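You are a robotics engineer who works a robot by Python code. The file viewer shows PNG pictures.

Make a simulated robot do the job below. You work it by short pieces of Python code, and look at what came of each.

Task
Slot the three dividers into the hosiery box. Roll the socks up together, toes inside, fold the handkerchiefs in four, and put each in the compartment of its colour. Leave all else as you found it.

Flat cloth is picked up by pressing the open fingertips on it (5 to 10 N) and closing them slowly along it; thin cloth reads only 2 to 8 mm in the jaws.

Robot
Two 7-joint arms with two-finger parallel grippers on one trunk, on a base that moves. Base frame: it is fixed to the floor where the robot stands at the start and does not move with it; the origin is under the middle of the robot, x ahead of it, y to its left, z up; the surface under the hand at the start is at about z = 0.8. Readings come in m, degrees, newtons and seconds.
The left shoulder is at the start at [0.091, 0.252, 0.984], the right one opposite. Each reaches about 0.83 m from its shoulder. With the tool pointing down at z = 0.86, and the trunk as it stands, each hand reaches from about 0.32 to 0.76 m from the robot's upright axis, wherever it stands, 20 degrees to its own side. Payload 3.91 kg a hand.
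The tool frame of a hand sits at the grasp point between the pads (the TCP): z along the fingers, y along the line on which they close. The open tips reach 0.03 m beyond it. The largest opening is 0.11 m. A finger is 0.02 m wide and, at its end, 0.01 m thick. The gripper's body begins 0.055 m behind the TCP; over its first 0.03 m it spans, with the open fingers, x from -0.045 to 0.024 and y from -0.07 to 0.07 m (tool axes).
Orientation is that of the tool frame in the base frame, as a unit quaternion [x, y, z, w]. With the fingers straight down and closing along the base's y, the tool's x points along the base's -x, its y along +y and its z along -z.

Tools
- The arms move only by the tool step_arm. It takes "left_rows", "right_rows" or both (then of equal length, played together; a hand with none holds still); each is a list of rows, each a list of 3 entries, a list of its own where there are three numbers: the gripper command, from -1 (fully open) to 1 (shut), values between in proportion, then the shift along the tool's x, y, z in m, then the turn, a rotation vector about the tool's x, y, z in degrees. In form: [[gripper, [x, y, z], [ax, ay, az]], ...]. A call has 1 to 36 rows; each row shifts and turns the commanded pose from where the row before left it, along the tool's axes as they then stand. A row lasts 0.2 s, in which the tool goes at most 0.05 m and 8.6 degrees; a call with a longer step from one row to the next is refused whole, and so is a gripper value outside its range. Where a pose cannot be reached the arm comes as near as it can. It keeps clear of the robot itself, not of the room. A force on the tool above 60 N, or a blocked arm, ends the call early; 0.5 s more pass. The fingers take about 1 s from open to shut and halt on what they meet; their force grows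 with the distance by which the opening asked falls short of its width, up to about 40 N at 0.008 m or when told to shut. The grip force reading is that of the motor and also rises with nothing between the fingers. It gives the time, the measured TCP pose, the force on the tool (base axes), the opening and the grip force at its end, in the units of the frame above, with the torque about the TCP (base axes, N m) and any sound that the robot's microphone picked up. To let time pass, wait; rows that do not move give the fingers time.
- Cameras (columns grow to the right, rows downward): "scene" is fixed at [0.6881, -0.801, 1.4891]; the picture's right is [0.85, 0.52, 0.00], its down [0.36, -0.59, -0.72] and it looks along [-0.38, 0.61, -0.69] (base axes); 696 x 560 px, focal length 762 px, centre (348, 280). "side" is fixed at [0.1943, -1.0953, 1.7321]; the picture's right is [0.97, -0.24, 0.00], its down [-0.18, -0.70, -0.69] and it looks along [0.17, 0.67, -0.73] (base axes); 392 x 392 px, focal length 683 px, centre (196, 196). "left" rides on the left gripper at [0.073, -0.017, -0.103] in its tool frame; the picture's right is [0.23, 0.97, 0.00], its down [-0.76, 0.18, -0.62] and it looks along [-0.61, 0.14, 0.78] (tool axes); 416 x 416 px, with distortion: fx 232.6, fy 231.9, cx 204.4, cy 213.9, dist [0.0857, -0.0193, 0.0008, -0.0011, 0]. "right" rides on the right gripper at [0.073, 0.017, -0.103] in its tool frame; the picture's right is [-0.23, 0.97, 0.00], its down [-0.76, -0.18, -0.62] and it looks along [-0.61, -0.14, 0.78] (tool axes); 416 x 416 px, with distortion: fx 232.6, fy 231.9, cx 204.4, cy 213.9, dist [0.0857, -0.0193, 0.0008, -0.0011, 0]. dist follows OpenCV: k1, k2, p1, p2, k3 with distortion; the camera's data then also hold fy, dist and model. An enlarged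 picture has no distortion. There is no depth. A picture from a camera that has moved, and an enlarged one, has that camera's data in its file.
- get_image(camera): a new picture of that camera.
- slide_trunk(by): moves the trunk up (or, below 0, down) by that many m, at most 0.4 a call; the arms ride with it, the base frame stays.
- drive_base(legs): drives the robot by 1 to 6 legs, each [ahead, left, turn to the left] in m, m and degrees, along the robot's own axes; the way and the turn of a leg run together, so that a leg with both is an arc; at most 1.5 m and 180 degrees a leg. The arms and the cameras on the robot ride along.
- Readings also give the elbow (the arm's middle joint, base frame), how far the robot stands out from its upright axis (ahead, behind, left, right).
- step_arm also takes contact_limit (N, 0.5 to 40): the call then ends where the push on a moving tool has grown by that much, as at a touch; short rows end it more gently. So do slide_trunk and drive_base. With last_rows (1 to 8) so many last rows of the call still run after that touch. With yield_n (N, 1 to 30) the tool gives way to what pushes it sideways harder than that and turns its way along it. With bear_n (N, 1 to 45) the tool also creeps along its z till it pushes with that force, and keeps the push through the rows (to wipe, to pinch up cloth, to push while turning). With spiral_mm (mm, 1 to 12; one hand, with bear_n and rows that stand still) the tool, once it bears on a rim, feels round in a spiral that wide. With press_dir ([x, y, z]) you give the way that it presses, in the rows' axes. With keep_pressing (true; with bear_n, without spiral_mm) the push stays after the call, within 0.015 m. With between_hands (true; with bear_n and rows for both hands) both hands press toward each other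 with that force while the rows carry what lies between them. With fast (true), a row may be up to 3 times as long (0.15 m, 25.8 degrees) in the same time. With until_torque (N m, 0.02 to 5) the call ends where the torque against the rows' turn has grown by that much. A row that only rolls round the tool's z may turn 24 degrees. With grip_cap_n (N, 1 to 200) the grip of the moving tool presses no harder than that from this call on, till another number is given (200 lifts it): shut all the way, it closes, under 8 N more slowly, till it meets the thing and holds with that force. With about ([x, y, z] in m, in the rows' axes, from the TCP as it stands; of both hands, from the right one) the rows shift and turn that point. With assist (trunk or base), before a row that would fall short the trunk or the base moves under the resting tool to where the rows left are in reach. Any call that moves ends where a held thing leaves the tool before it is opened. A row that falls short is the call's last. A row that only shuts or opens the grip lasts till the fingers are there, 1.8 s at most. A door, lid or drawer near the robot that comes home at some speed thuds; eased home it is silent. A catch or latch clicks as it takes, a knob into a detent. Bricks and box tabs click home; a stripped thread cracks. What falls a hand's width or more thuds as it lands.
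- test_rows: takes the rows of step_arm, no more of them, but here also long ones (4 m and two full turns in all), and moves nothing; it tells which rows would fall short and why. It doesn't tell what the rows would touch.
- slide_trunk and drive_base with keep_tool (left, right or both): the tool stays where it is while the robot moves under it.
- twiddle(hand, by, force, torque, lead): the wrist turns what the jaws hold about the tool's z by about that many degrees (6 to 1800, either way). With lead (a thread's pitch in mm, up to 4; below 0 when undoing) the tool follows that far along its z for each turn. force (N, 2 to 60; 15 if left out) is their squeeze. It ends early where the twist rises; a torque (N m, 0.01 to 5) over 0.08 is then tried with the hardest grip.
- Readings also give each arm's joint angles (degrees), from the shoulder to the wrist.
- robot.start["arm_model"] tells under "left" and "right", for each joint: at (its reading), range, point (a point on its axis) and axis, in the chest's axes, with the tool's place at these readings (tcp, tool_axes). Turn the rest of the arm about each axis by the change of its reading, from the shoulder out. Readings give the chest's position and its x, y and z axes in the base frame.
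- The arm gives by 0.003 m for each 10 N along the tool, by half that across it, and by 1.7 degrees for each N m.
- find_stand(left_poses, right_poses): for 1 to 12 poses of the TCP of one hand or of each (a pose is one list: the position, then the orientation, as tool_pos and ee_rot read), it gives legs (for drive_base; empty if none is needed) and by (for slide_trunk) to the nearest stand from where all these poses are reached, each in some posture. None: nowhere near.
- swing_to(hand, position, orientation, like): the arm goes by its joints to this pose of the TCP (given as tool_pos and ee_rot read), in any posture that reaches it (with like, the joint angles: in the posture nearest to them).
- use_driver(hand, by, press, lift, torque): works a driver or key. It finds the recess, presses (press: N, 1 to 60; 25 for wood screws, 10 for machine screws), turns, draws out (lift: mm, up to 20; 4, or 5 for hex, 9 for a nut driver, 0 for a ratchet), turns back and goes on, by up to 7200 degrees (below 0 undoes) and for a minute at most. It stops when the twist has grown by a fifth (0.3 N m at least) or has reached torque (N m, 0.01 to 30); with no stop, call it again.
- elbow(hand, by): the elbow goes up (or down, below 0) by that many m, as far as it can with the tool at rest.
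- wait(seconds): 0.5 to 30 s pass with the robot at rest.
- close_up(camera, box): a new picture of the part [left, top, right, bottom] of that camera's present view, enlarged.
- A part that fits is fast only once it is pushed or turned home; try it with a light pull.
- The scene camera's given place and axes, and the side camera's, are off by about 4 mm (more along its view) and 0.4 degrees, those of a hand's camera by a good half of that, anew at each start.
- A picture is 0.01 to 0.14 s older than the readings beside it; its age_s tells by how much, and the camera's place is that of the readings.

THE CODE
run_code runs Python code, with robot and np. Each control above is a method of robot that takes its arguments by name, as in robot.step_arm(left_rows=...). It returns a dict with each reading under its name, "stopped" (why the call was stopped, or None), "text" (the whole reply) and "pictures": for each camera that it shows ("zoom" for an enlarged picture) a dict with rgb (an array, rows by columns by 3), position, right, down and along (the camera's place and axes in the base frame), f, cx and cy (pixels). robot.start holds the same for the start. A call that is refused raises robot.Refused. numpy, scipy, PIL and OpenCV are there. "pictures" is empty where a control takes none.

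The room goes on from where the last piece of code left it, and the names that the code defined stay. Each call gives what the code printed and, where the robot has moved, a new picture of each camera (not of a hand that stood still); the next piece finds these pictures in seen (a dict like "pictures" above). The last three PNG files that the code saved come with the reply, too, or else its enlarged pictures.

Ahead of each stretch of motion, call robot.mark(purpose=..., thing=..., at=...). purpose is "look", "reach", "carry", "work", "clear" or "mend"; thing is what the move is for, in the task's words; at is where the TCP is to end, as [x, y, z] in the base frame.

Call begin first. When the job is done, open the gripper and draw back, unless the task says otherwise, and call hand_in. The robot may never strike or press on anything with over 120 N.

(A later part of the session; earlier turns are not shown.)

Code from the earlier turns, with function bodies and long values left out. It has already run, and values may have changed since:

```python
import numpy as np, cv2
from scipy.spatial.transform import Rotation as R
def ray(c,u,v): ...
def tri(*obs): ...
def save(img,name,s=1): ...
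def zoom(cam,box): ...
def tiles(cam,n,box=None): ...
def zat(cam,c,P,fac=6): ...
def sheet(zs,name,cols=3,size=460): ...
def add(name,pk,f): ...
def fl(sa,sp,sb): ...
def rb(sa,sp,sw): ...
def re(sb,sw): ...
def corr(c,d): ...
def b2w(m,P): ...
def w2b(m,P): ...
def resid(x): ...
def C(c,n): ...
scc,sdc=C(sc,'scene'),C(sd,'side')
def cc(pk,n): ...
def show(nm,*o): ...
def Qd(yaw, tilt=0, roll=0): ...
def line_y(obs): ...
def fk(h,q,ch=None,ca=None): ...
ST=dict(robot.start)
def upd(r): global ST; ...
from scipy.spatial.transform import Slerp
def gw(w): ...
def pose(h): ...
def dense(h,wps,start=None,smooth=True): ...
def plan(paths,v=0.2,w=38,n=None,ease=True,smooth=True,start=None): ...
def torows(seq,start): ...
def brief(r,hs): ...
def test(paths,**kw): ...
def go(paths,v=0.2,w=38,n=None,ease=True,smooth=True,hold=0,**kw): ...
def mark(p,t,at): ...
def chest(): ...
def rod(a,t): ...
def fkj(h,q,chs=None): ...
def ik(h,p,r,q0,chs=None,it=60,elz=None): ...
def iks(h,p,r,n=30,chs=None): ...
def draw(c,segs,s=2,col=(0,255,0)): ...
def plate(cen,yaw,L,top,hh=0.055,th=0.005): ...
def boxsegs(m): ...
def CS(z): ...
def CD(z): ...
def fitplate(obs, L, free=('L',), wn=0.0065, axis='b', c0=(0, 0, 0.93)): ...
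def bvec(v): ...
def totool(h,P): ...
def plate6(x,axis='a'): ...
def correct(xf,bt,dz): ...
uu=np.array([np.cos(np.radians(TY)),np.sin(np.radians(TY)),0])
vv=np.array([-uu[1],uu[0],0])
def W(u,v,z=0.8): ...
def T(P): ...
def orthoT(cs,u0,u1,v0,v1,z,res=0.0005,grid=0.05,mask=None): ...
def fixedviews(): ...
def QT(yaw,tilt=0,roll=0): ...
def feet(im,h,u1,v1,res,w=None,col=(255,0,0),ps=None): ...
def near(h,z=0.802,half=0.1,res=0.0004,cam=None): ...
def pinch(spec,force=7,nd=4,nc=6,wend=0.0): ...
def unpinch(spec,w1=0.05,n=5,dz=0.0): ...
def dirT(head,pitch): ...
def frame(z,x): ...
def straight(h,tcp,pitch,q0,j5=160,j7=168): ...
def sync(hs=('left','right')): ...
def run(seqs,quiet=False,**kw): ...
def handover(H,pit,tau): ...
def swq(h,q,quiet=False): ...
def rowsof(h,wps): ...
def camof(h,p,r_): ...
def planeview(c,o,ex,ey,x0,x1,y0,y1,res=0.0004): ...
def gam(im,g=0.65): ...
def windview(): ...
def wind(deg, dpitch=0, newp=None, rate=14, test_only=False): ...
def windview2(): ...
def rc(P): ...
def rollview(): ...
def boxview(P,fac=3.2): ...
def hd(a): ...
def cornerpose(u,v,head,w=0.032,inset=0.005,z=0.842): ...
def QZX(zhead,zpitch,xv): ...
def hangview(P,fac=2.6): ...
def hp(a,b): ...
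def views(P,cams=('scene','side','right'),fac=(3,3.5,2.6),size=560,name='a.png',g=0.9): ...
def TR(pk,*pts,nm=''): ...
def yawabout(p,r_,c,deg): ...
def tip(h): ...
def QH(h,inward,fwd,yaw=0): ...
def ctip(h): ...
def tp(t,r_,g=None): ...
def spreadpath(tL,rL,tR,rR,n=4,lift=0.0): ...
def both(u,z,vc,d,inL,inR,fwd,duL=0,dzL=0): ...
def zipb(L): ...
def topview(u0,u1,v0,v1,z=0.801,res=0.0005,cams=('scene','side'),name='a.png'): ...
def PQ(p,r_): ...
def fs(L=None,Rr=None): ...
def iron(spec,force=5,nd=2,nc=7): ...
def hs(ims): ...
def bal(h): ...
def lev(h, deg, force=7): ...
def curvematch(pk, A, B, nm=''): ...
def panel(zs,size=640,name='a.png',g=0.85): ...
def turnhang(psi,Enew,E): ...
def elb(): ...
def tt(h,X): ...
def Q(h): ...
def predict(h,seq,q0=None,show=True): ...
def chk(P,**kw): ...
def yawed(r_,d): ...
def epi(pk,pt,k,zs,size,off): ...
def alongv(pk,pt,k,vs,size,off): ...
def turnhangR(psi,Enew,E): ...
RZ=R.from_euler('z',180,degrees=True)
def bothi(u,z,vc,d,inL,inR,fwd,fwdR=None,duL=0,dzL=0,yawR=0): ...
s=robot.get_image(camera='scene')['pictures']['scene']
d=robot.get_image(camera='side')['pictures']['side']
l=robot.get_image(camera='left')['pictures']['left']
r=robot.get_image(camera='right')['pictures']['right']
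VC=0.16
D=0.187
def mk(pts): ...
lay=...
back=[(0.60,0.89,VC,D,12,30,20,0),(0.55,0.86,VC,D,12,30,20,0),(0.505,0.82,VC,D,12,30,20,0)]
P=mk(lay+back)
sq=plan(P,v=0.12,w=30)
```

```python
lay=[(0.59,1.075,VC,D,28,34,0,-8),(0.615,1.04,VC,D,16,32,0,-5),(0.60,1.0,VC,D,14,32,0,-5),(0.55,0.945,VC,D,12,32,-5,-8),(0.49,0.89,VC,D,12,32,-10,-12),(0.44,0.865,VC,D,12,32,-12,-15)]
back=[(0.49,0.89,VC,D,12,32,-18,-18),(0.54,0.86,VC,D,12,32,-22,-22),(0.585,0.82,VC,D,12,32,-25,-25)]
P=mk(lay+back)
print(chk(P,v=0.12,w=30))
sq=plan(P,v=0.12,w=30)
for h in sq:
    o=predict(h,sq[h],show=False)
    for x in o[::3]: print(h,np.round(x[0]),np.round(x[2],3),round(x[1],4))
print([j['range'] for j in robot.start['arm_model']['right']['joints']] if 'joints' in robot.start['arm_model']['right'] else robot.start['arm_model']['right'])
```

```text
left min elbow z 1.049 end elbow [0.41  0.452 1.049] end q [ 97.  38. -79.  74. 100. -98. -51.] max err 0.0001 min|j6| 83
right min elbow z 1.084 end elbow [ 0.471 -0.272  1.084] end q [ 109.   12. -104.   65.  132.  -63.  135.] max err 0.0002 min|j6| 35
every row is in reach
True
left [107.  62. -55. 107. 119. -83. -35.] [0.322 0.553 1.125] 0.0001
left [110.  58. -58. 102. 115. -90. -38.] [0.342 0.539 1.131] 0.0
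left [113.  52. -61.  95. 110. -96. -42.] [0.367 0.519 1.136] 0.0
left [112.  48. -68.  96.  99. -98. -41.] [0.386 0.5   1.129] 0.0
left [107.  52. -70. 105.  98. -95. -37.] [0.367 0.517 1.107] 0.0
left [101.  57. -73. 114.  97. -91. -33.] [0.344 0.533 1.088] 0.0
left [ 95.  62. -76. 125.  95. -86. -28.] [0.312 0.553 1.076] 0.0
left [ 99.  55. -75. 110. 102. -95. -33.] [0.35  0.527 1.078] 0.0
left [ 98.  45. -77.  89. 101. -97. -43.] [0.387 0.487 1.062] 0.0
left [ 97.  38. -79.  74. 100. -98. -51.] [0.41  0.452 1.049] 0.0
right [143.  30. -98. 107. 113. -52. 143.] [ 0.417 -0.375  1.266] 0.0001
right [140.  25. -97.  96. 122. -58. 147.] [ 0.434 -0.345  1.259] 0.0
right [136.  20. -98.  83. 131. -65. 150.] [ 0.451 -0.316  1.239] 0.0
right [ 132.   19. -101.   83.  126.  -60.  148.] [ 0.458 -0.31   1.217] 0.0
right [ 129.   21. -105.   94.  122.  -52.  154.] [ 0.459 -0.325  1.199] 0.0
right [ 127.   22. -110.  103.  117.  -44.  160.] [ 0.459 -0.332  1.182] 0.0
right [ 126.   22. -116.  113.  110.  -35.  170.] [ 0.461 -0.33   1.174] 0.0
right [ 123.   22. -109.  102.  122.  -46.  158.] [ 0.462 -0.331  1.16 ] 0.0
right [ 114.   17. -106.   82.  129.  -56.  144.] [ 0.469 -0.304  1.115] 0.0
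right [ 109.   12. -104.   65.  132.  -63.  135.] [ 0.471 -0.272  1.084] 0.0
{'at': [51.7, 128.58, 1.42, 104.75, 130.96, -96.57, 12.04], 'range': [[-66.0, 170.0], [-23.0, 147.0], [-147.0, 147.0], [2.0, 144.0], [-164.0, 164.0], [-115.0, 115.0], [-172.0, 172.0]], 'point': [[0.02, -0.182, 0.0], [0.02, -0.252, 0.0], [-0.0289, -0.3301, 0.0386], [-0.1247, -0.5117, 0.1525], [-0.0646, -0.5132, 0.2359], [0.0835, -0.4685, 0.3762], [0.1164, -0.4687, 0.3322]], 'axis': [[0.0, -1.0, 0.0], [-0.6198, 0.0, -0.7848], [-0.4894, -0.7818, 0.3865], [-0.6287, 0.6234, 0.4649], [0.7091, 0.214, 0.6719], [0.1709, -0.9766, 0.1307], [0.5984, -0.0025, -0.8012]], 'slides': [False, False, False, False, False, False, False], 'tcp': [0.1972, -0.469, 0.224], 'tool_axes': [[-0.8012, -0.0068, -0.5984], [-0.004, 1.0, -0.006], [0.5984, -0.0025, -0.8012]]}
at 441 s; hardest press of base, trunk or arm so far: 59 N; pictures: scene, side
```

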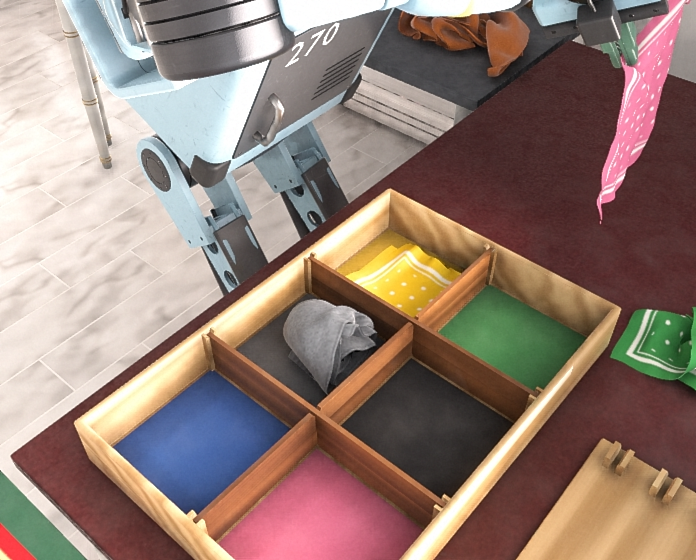

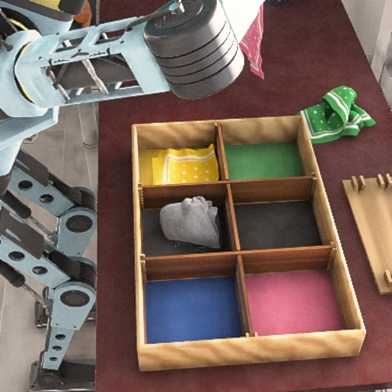

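```python
mark('work','pink handkerchief',W(0.61,VC,1.085))
P=mk([(0.585,1.085,VC-0.008,D,32,34,0,-12),(0.61,1.055,VC,D,18,32,0,-5)])
r=go(P,v=0.1,w=28)
pk=views(W(0.61,0.15,0.93),cams=('scene','side'),fac=(2.2,2.4),size=800)
```

```text
t=444.2 stopped=None
  left pos [0.6419 0.1699 1.0839] F [ 0.5 -0.1  0.4] T [ 0.03  0.05 -0.02] w 0.0018 gf 40.1 q [ 115   48  -65   92  103 -100  -42]
  right pos [ 0.6126 -0.0415  1.0799] F [0.5 1.3 0.6] T [-0.18  0.04  0.04] w 0.0016 gf 40.0 q [135  18 -99  81 129 -64 148]
  left joints allow a turn about the tool's z of: [130.0, -220.0] | right joints allow a turn about the tool's z of: [40.0, -330.0] | hardest press of base, trunk or arm so far: 59 N | stops so far: 1
at 445 s; hardest press of base, trunk or arm so far: 59 N; pictures: scene, right, left, side, a.png
```

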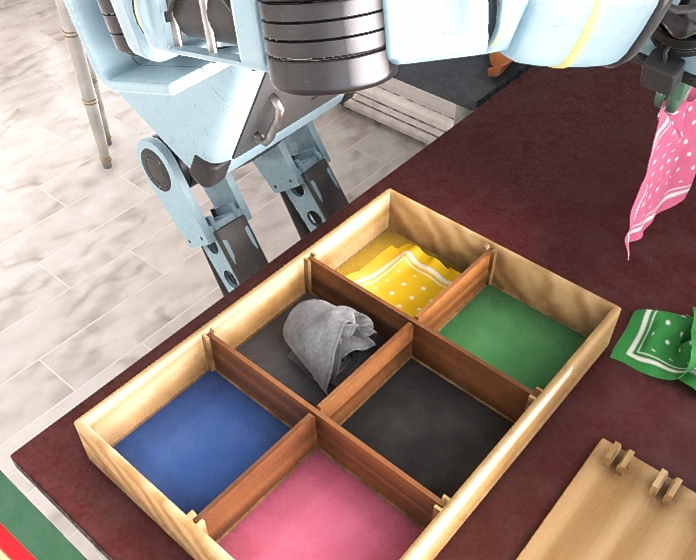

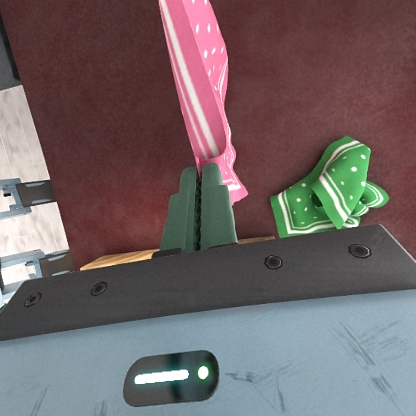

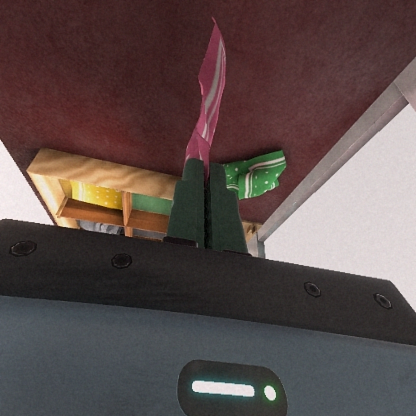

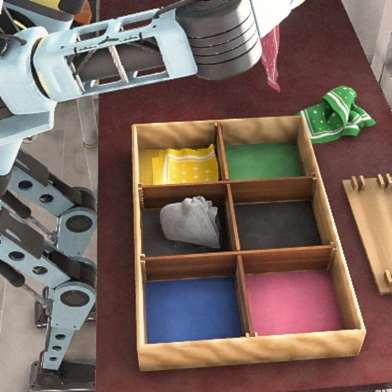

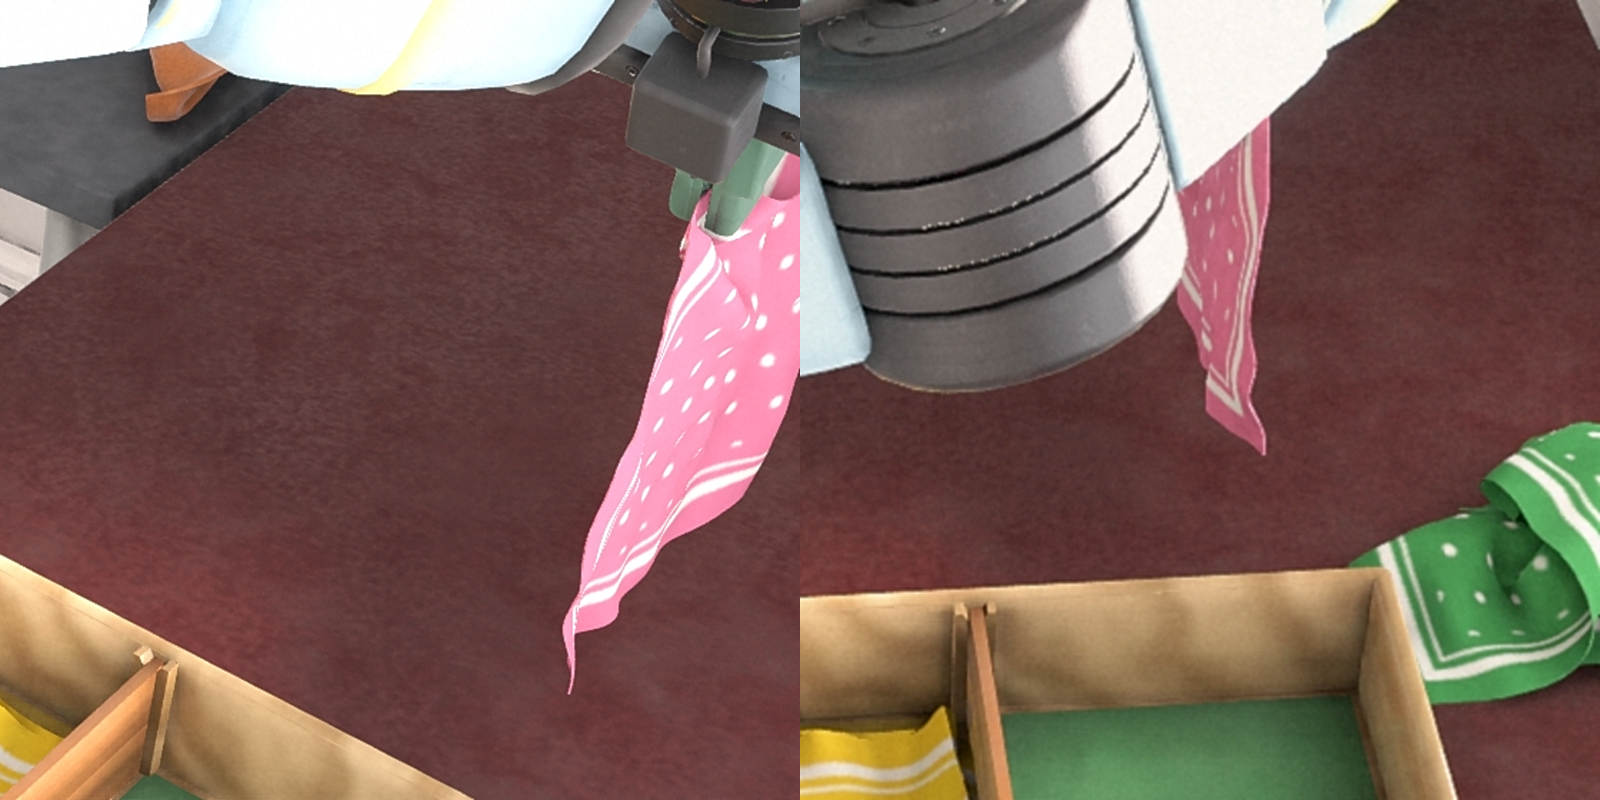

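```python
X=TR(pk,(570,693),(1264,455),nm='BR corner')
l=seen['left'];r_=seen['right']
print(T(tri(pk(570,693),pk(1264,455),(r_,247,195))[0]))
p,d=ray(l,213,17)
for z in (0.82,0.83,0.84): print(T(p+d*(z-p[2])/d[2]))
```

```text
BR corner [0.6234 0.0401 0.8598] [0.0001, 0.0001]
[0.624  0.0394 0.8603]
[0.6018 0.2604 0.82  ]
[0.6016 0.2635 0.83  ]
[0.6013 0.2666 0.84  ]
at 445 s; hardest press of base, trunk or arm so far: 59 N; pictures: none, as the robot has not moved
```

```python
def B(u,z,inL,inR,fwd,fwdR,duR=0,dzR=0,d=D,vc=VC):
    return dict(u=u+duR,z=z+dzR,vc=vc,d=d,inL=inL,inR=inR,fwd=fwd,fwdR=fwdR,duL=-duR,dzL=-dzR)
mark('work','pink handkerchief',W(0.44,VC,0.89))
P=mk([B(0.612,1.025,15,32,0,-5,0,-0.018),B(0.595,0.995,14,32,0,-5,0.003,-0.02),B(0.55,0.945,12,32,-5,-8,0.008,-0.015),B(0.49,0.895,12,32,-10,-14,0.014,-0.008),B(0.435,0.868,12,32,-12,-18,0.018,-0.003)])
if chk(P,v=0.1,w=28):
    r=go(P,v=0.1,w=28)
    pk=views(W(0.53,0.15,0.83),cams=('scene','side'),fac=(2.4,2.6),size=800)
```

```text
left min elbow z 1.077 end elbow [0.308 0.556 1.077] end q [ 94.  63. -75. 126.  95. -86. -27.] max err 0.0001 min|j6| 86
right min elbow z 1.159 end elbow [ 0.462 -0.332  1.159] end q [ 123.   22. -114.  109.  116.  -39.  164.] max err 0.0001 min|j6| 39
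every row is in reach
t=449.2 stopped=None
  left pos [0.4743 0.1913 0.8966] F [ 0.6 -0.2  0.4] T [ 0.02  0.02 -0.02] w 0.0018 gf 40.1 q [ 94  63 -76 126  95 -86 -27]
  right pos [ 0.4627 -0.0186  0.889 ] F [0.5 1.  0.9] T [-0.16 -0.01  0.05] w 0.0016 gf 39.9 q [ 122   22 -113  109  116  -40  164]
  left joints allow a turn about the tool's z of: [140.0, -200.0] | right joints allow a turn about the tool's z of: [40.0, -340.0] | hardest press of base, trunk or arm so far: 59 N | stops so far: 1
at 449 s; hardest press of base, trunk or arm so far: 59 N; pictures: scene, right, left, side, a.png
```

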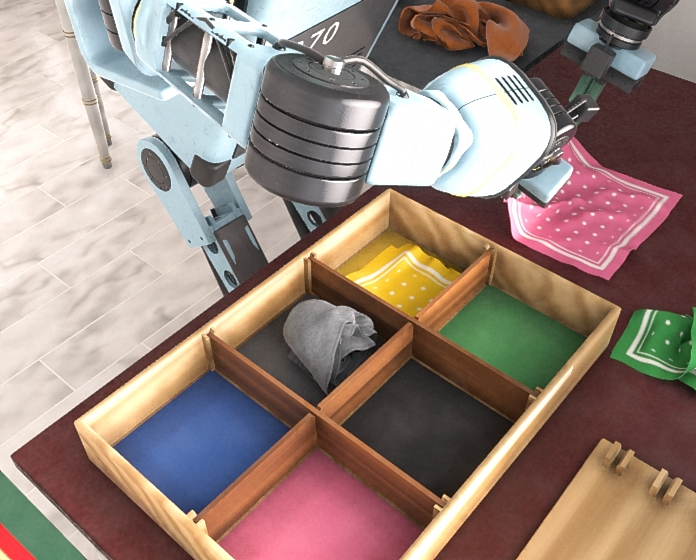

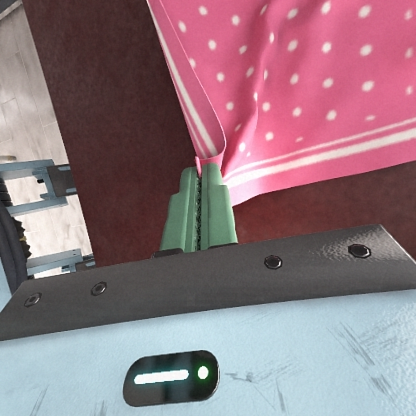

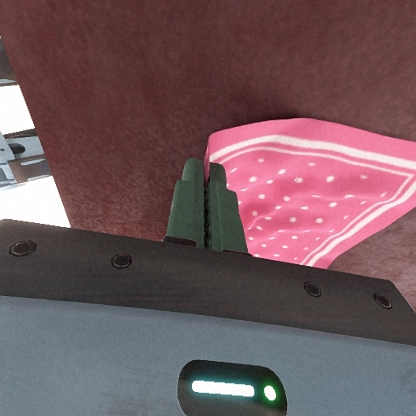

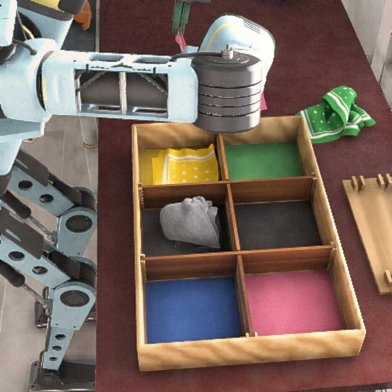

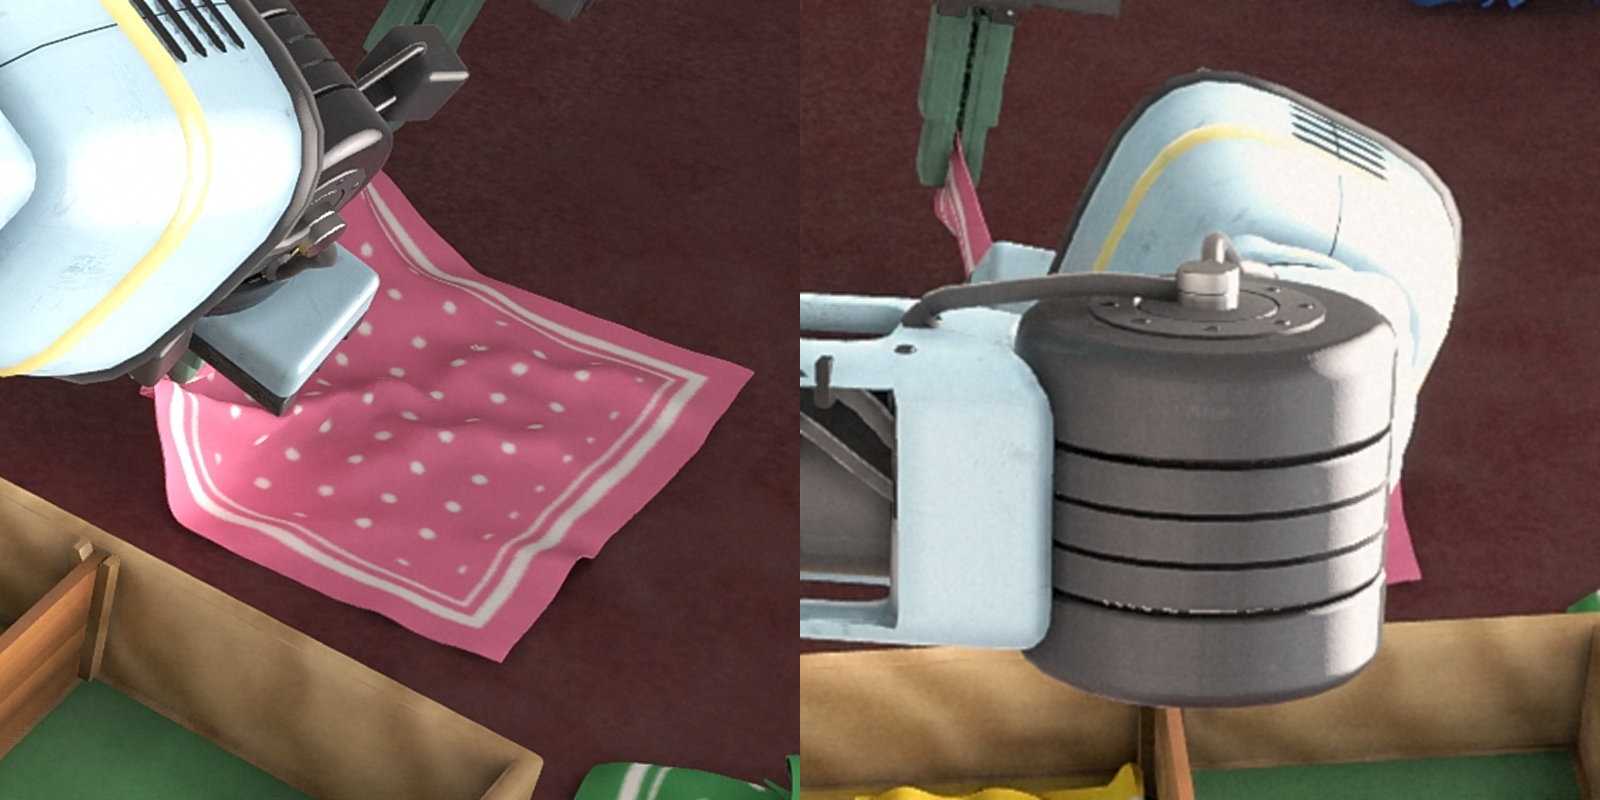

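```python
def onz(o,z=0.802):
    p,d=ray(*o);return T(p+d*(z-p[2])/d[2])
print('BR',onz(pk(502,661)),'BL',onz(pk(754,373)),'mid hem',onz(pk(596,557)))
TR(pk,(502,661),(1421,579),nm='BR')
print('right edge',onz(pk(300,590)),onz(pk(185,525)),'left edge',onz(pk(600,322)),onz(pk(480,272)))
zs=[zoom('right',[100,0,416,280]),zoom('left',[150,60,416,300])]
pk2=panel(zs,760,'b.png')
```

```text
BR [0.6109 0.06   0.802 ] BL [0.6125 0.2891 0.802 ] mid hem [0.6123 0.1372 0.802 ]
BR [0.6103 0.0623 0.7993] [0.0004, 0.0004]
right edge [0.5336 0.0456 0.802 ] [0.48   0.0497 0.802 ] left edge [0.5474 0.2802 0.802 ] [0.491 0.28  0.802]
at 449 s; hardest press of base, trunk or arm so far: 59 N; pictures: b.png
```

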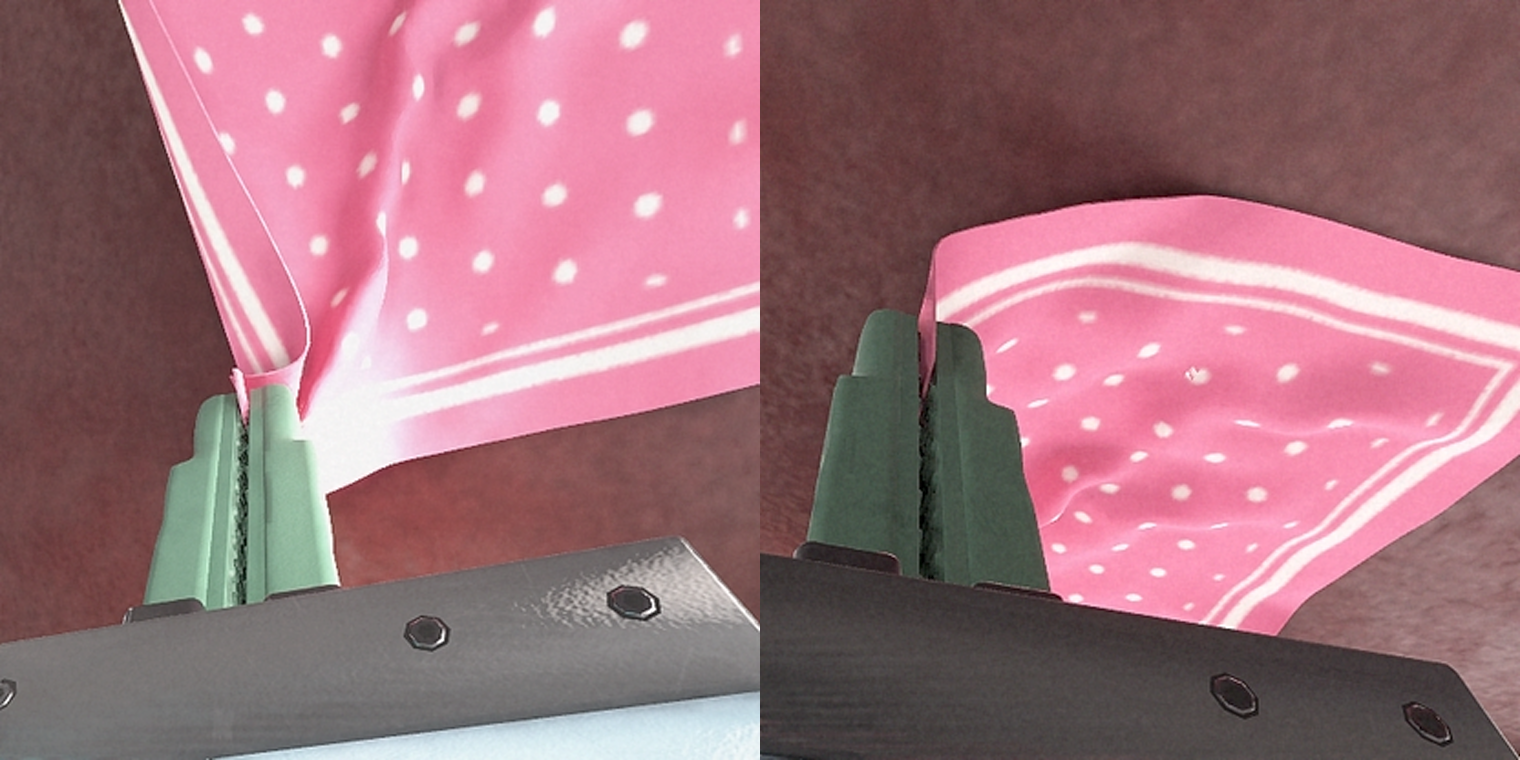

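```python
mark('work','pink handkerchief',W(0.565,0.176,0.85))
P=mk([B(0.47,0.877,12,32,-15,-20,0.006,-0.008,vc=0.163),B(0.51,0.871,12,32,-19,-22,-0.005,-0.009,vc=0.168),B(0.543,0.85,12,32,-23,-24,-0.012,-0.005,vc=0.173),B(0.566,0.826,12,32,-25,-25,-0.015,0,vc=0.176)])
if chk(P,v=0.08,w=28):
    r=go(P,v=0.08,w=28)
    pk=views(W(0.55,0.16,0.82),cams=('scene','side'),fac=(2.8,3),size=800)
    zs=[zoom('right',[100,0,416,280]),zoom('left',[100,40,416,300])]
    pk2=panel(zs,760,'b.png')
```

```text
left min elbow z 1.053 end elbow [0.394 0.474 1.053] end q [ 97.  42. -78.  80. 101. -98. -50.] max err 0.0002 min|j6| 87
right min elbow z 1.091 end elbow [ 0.47  -0.28   1.091] end q [ 110.   13. -105.   75.  129.  -58.  142.] max err 0.0001 min|j6| 40
every row is in reach
t=452.2 stopped=None
  left pos [0.6125 0.1875 0.8522] F [ 0.5 -0.1  0.2] T [0.01 0.01 0.  ] w 0.0018 gf 39.9 q [ 97  43 -79  80 101 -98 -50]
  right pos [ 0.5652 -0.0178  0.8491] F [0.6 0.9 1.1] T [-0.18 -0.01  0.07] w 0.0016 gf 40.0 q [ 110   13 -106   75  129  -58  142]
  left joints allow a turn about the tool's z of: [120.0, -220.0] | right joints allow a turn about the tool's z of: [50.0, -320.0] | hardest press of base, trunk or arm so far: 59 N | stops so far: 1
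at 452 s; hardest press of base, trunk or arm so far: 59 N; pictures: scene, right, left, side, a.png, b.png
```

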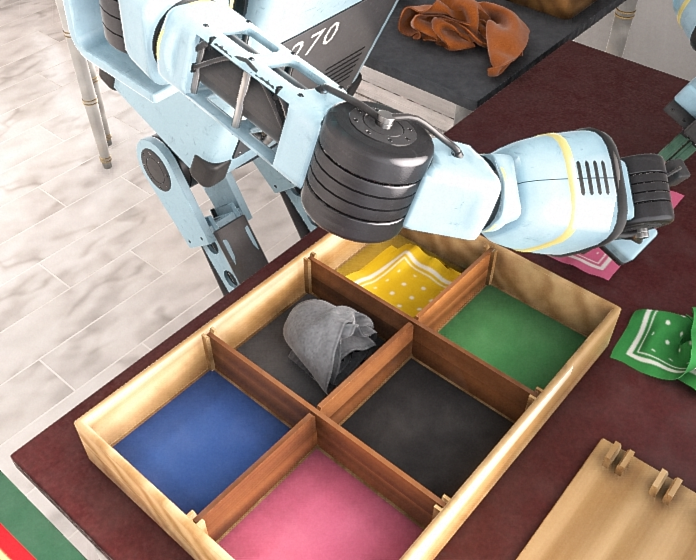

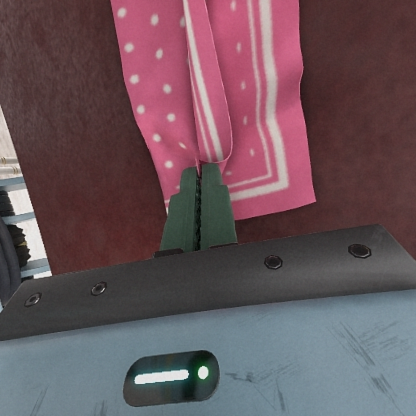

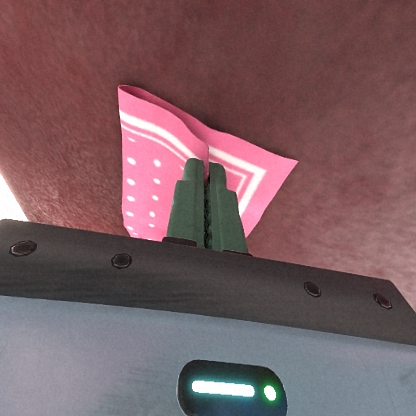

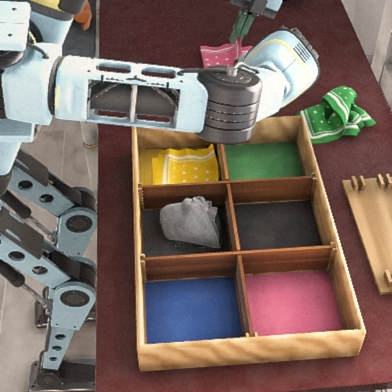

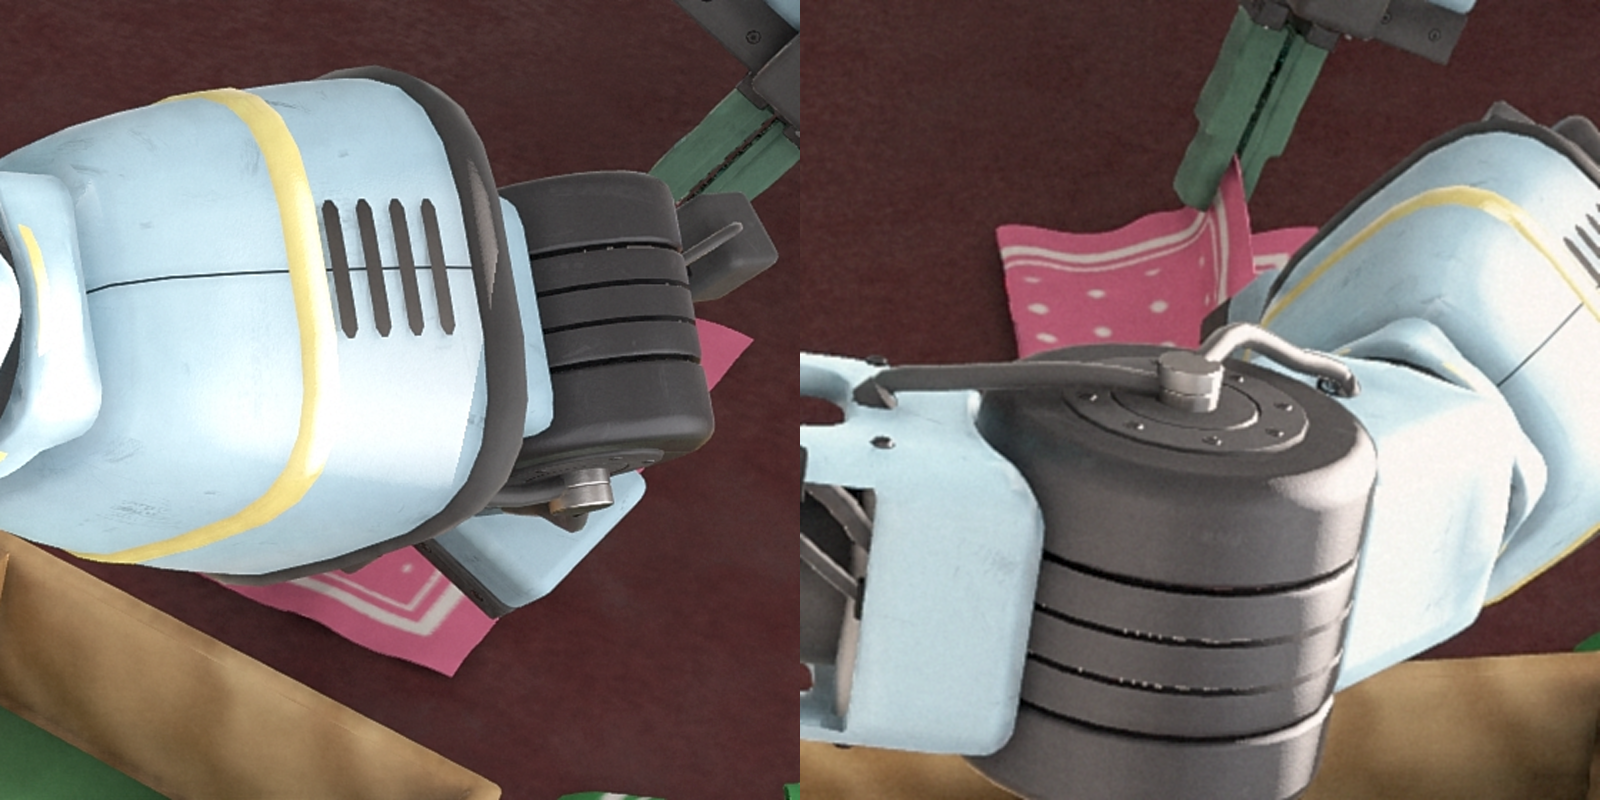

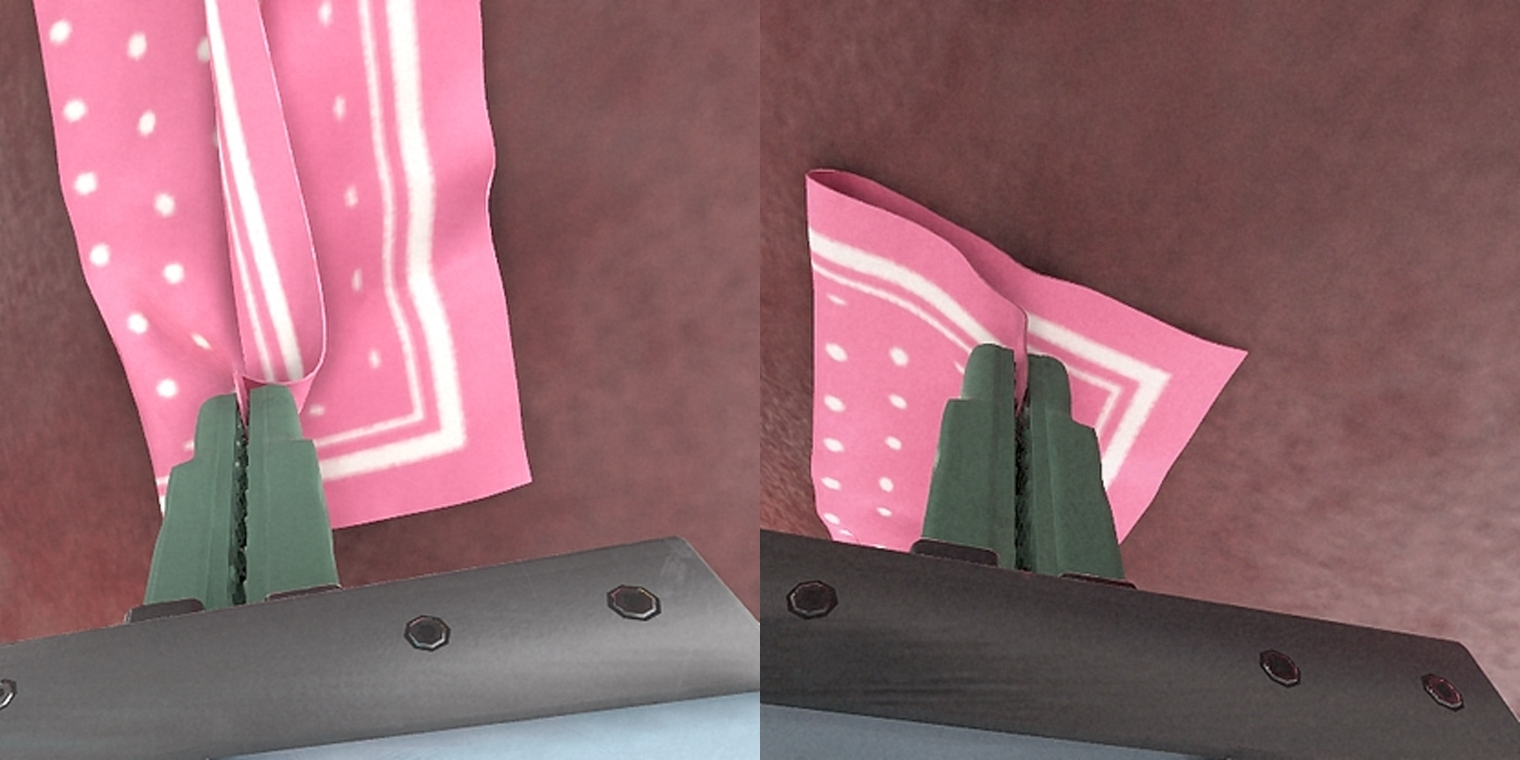

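```python
print('left crease',onz(pk2(806,175),0.805),'BL',onz(pk2(1248,351)),onz(pk2(812,450),0.805))
print('right crease',[onz(pk2(*a),0.805) for a in [(160,510),(130,370),(88,290),(60,180),(35,5)]],'BR',onz(pk2(531,483)),onz(pk2(480,5)))
print('side: left crease',onz(pk(997,228),0.805),onz(pk(1018,355),0.805))
for h in('left','right'):print(T(tip(h)))
```

```text
left crease [0.4828 0.2869 0.805 ] BL [0.6116 0.2962 0.802 ] [0.4784 0.1666 0.805 ]
right crease [array([0.4928, 0.0612, 0.805 ]), array([0.4928, 0.1092, 0.805 ]), array([0.4819, 0.1389, 0.805 ]), array([0.4802, 0.1757, 0.805 ]), array([0.486 , 0.2275, 0.805 ])] BR [0.6086 0.0543 0.802 ] [0.6123 0.1606 0.802 ]
side: left crease [0.4898 0.2972 0.805 ] [0.4897 0.2154 0.805 ]
[0.5653 0.2707 0.8256]
[0.5508 0.0827 0.826 ]
at 452 s; hardest press of base, trunk or arm so far: 59 N; pictures: none, as the robot has not moved
```

```python
qL=QH('left',12,-25);qR=QH('right',32,-25)*RZ
mark('work','pink handkerchief',W(0.58,0.176,0.84))
P={'left':[tp(W(0.583,0.274,0.815),qL)],'right':[tp(W(0.564,0.085,0.816),qR)]}
r=go(P,v=0.05,w=28)
mark('clear','pink handkerchief',W(0.60,0.05,0.90))
qR2=QH('right',26,-20)*RZ
P={'left':[tp(W(0.583,0.274,0.815),qL,1),tp(W(0.583,0.274,0.815),qL,1),tp(W(0.586,0.274,0.816),qL,gw(0.018)),tp(W(0.61,0.276,0.822),qL,gw(0.026)),tp(W(0.625,0.285,0.875),qL,gw(0.026))],
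   'right':[tp(W(0.564,0.084,0.817),qR,gw(0.016)),tp(W(0.568,0.068,0.819),qR,gw(0.02)),tp(W(0.575,0.055,0.83),qR,gw(0.02)),tp(W(0.58,0.045,0.855),qR2,gw(0.02)),tp(W(0.58,0.04,0.89),qR2,gw(0.02))]}
print(chk(P,v=0.06,w=28))
sq={}
for h in P:
    wps=P[h];s=[wps[0]]*3;prev=wps[0]
    for w_ in wps[1:]:
        for a in (0.34,0.67,1.0):
            s.append((prev[0]*(1-a)+w_[0]*a,Slerp([0,1],R.concatenate([prev[1],w_[1]]))(a),prev[2]*(1-a)+w_[2]*a))
        prev=w_
    sq[h]=s
r=run(sq)
zs=[zoom('right',[60,0,416,280]),zoom('left',[60,20,416,300])]
pk2=panel(zs,760,'b.png')
```

```text
t=453.4 stopped=None
  left pos [0.6305 0.1896 0.8414] F [ 0.4 -0.2  0.4] T [ 0.02 -0.01 -0.01] w 0.0018 gf 40.6 q [ 97  40 -79  74 100 -98 -54]
  right pos [ 0.5791 -0.0173  0.8384] F [0.6 1.1 1.2] T [-0.2  -0.02  0.07] w 0.0016 gf 40.3 q [ 108   11 -104   69  130  -60  139]
  left joints allow a turn about the tool's z of: [110.0, -230.0] | right joints allow a turn about the tool's z of: [50.0, -320.0] | hardest press of base, trunk or arm so far: 59 N | stops so far: 1
left min elbow z 1.050 end elbow [0.426 0.438 1.08 ] end q [ 104.   35.  -78.   62.  101. -106.  -59.] max err 0.0002 min|j6| 98
right min elbow z 1.083 end elbow [ 0.47  -0.3    1.144] end q [ 119.   17. -105.   77.  128.  -66.  143.] max err 0.0002 min|j6| 60
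every row is in reach
True
t=456.9 stopped=None
  left pos [0.6738 0.1937 0.9025] F [ 0.6 -0.2  0.2] T [ 0.03  0.06 -0.02] w 0.0264 gf 0.0 q [ 104   35  -79   62  102 -105  -58]
  right pos [ 0.5861 -0.0613  0.915 ] F [0.4 0.7 0.9] T [-0.14  0.02  0.04] w 0.0187 gf 0.1 q [ 119   17 -105   77  128  -65  143]
  left joints allow a turn about the tool's z of: [110.0, -230.0] | right joints allow a turn about the tool's z of: [50.0, -320.0] | hardest press of base, trunk or arm so far: 59 N | stops so far: 1
at 457 s; hardest press of base, trunk or arm so far: 59 N; pictures: scene, right, left, side, b.png
```

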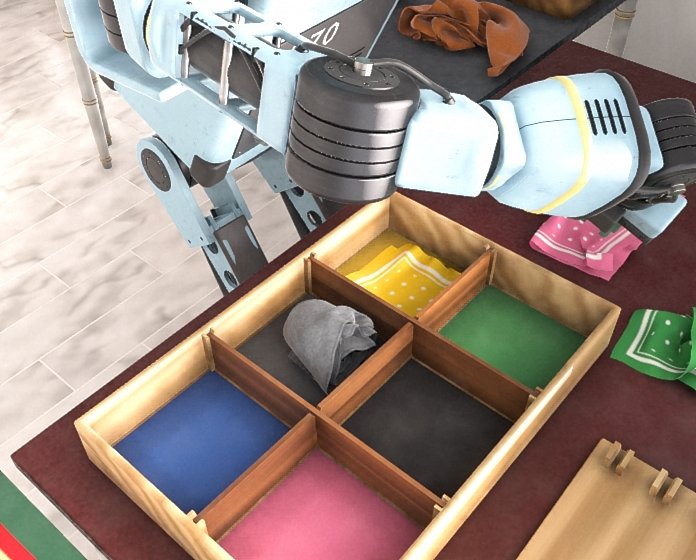

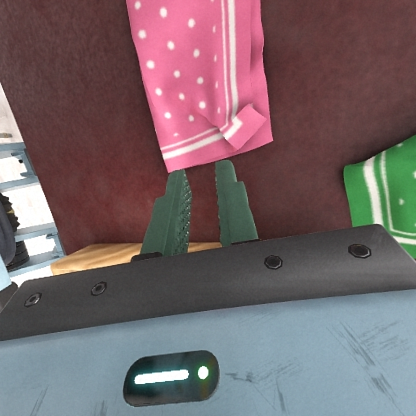

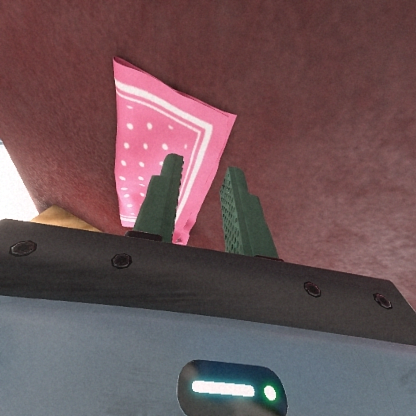

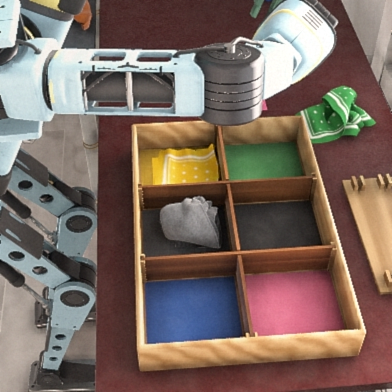

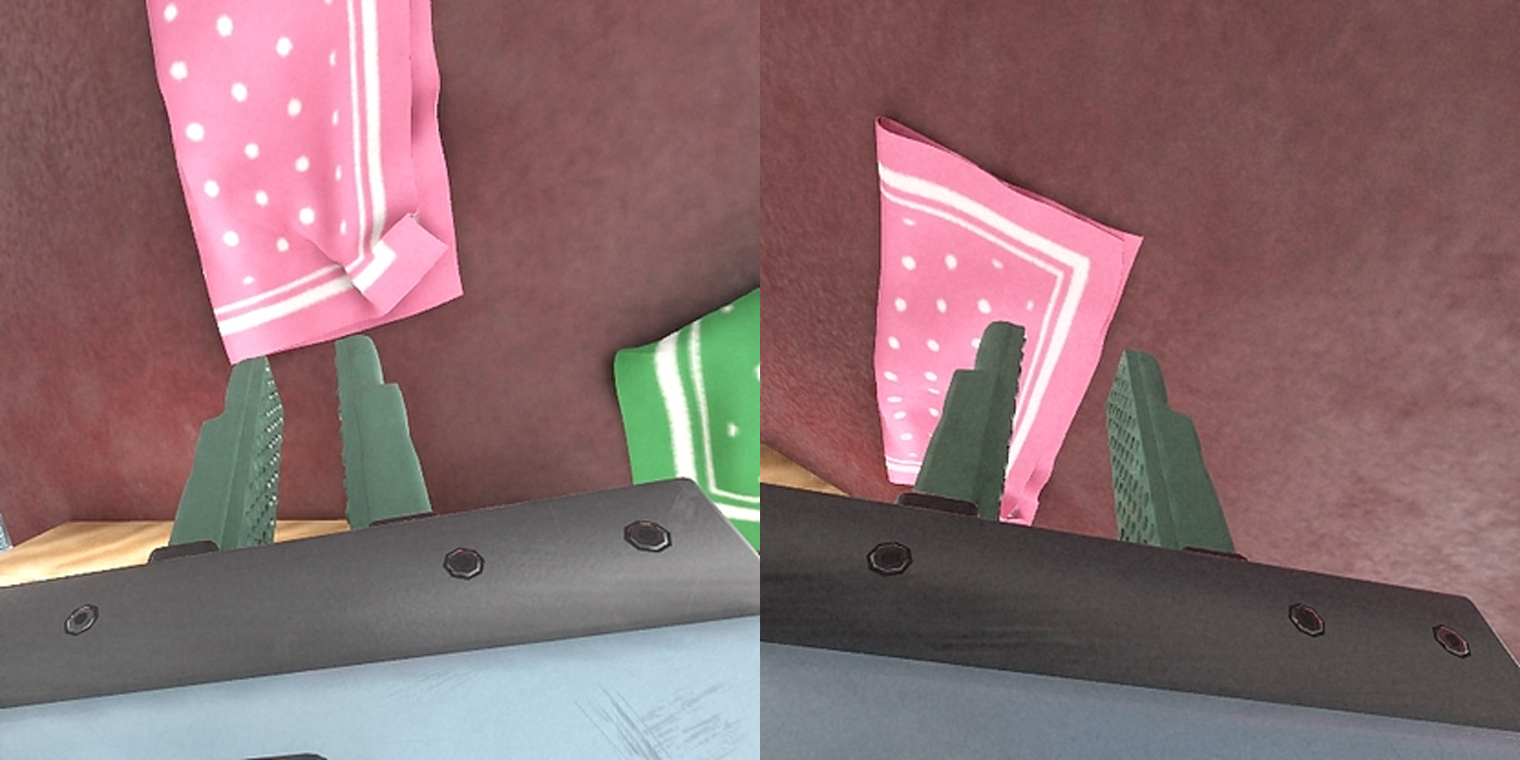

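```python
for nm,a in dict(creaseR=(231,363),hemR=(462,294),topR=(447,246),creaseL=(877,118),hemL=(1143,237),topL=(1125,234),c1=(200,240),c2=(175,140),c3=(155,40),c4=(880,250),c5=(876,350),c6=(885,440)).items(): print(nm,onz(pk2(*a),0.804))
zs=[zoom('right',[200,85,290,165]),CS(zat('scene',scc,W(0.58,0.08,0.81),6))]
pk3=panel(zs,700,'a.png')
```

```text
creaseR [0.4927 0.048  0.804 ]
hemR [0.6086 0.0555 0.804 ]
topR [0.6055 0.0747 0.804 ]
creaseL [0.4948 0.2936 0.804 ]
hemL [0.6151 0.2972 0.804 ]
topL [0.6083 0.2953 0.804 ]
c1 [0.4915 0.1079 0.804 ]
c2 [0.4907 0.1528 0.804 ]
c3 [0.4926 0.1936 0.804 ]
c4 [0.4923 0.2342 0.804 ]
c5 [0.4848 0.1661 0.804 ]
c6 [0.4866 0.084  0.804 ]
at 457 s; hardest press of base, trunk or arm so far: 59 N; pictures: a.png
```

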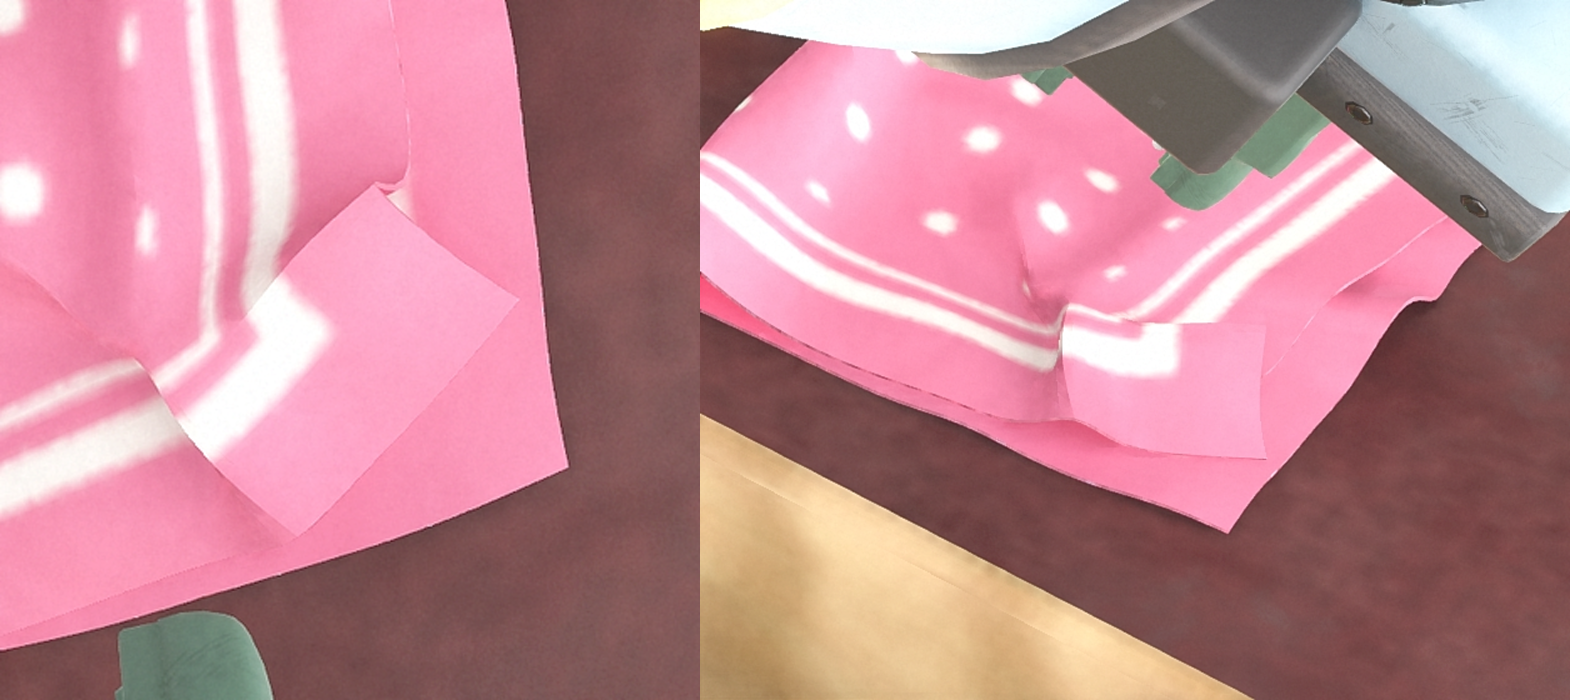

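```python
ims=topview(0.62,0.87,-0.13,0.15,z=0.803,res=0.0004,cams=('scene','side'),name='a.png')
zs=[CS(zat('scene',scc,W(0.73,0.0,0.81),4.5)),CD(zat('side',sdc,W(0.74,0.01,0.81),4)),zoom('right',[300,100,416,240])]
pk3=panel(zs,560,'b.png')
```

```text
at 457 s; hardest press of base, trunk or arm so far: 59 N; pictures: a.png, b.png
```

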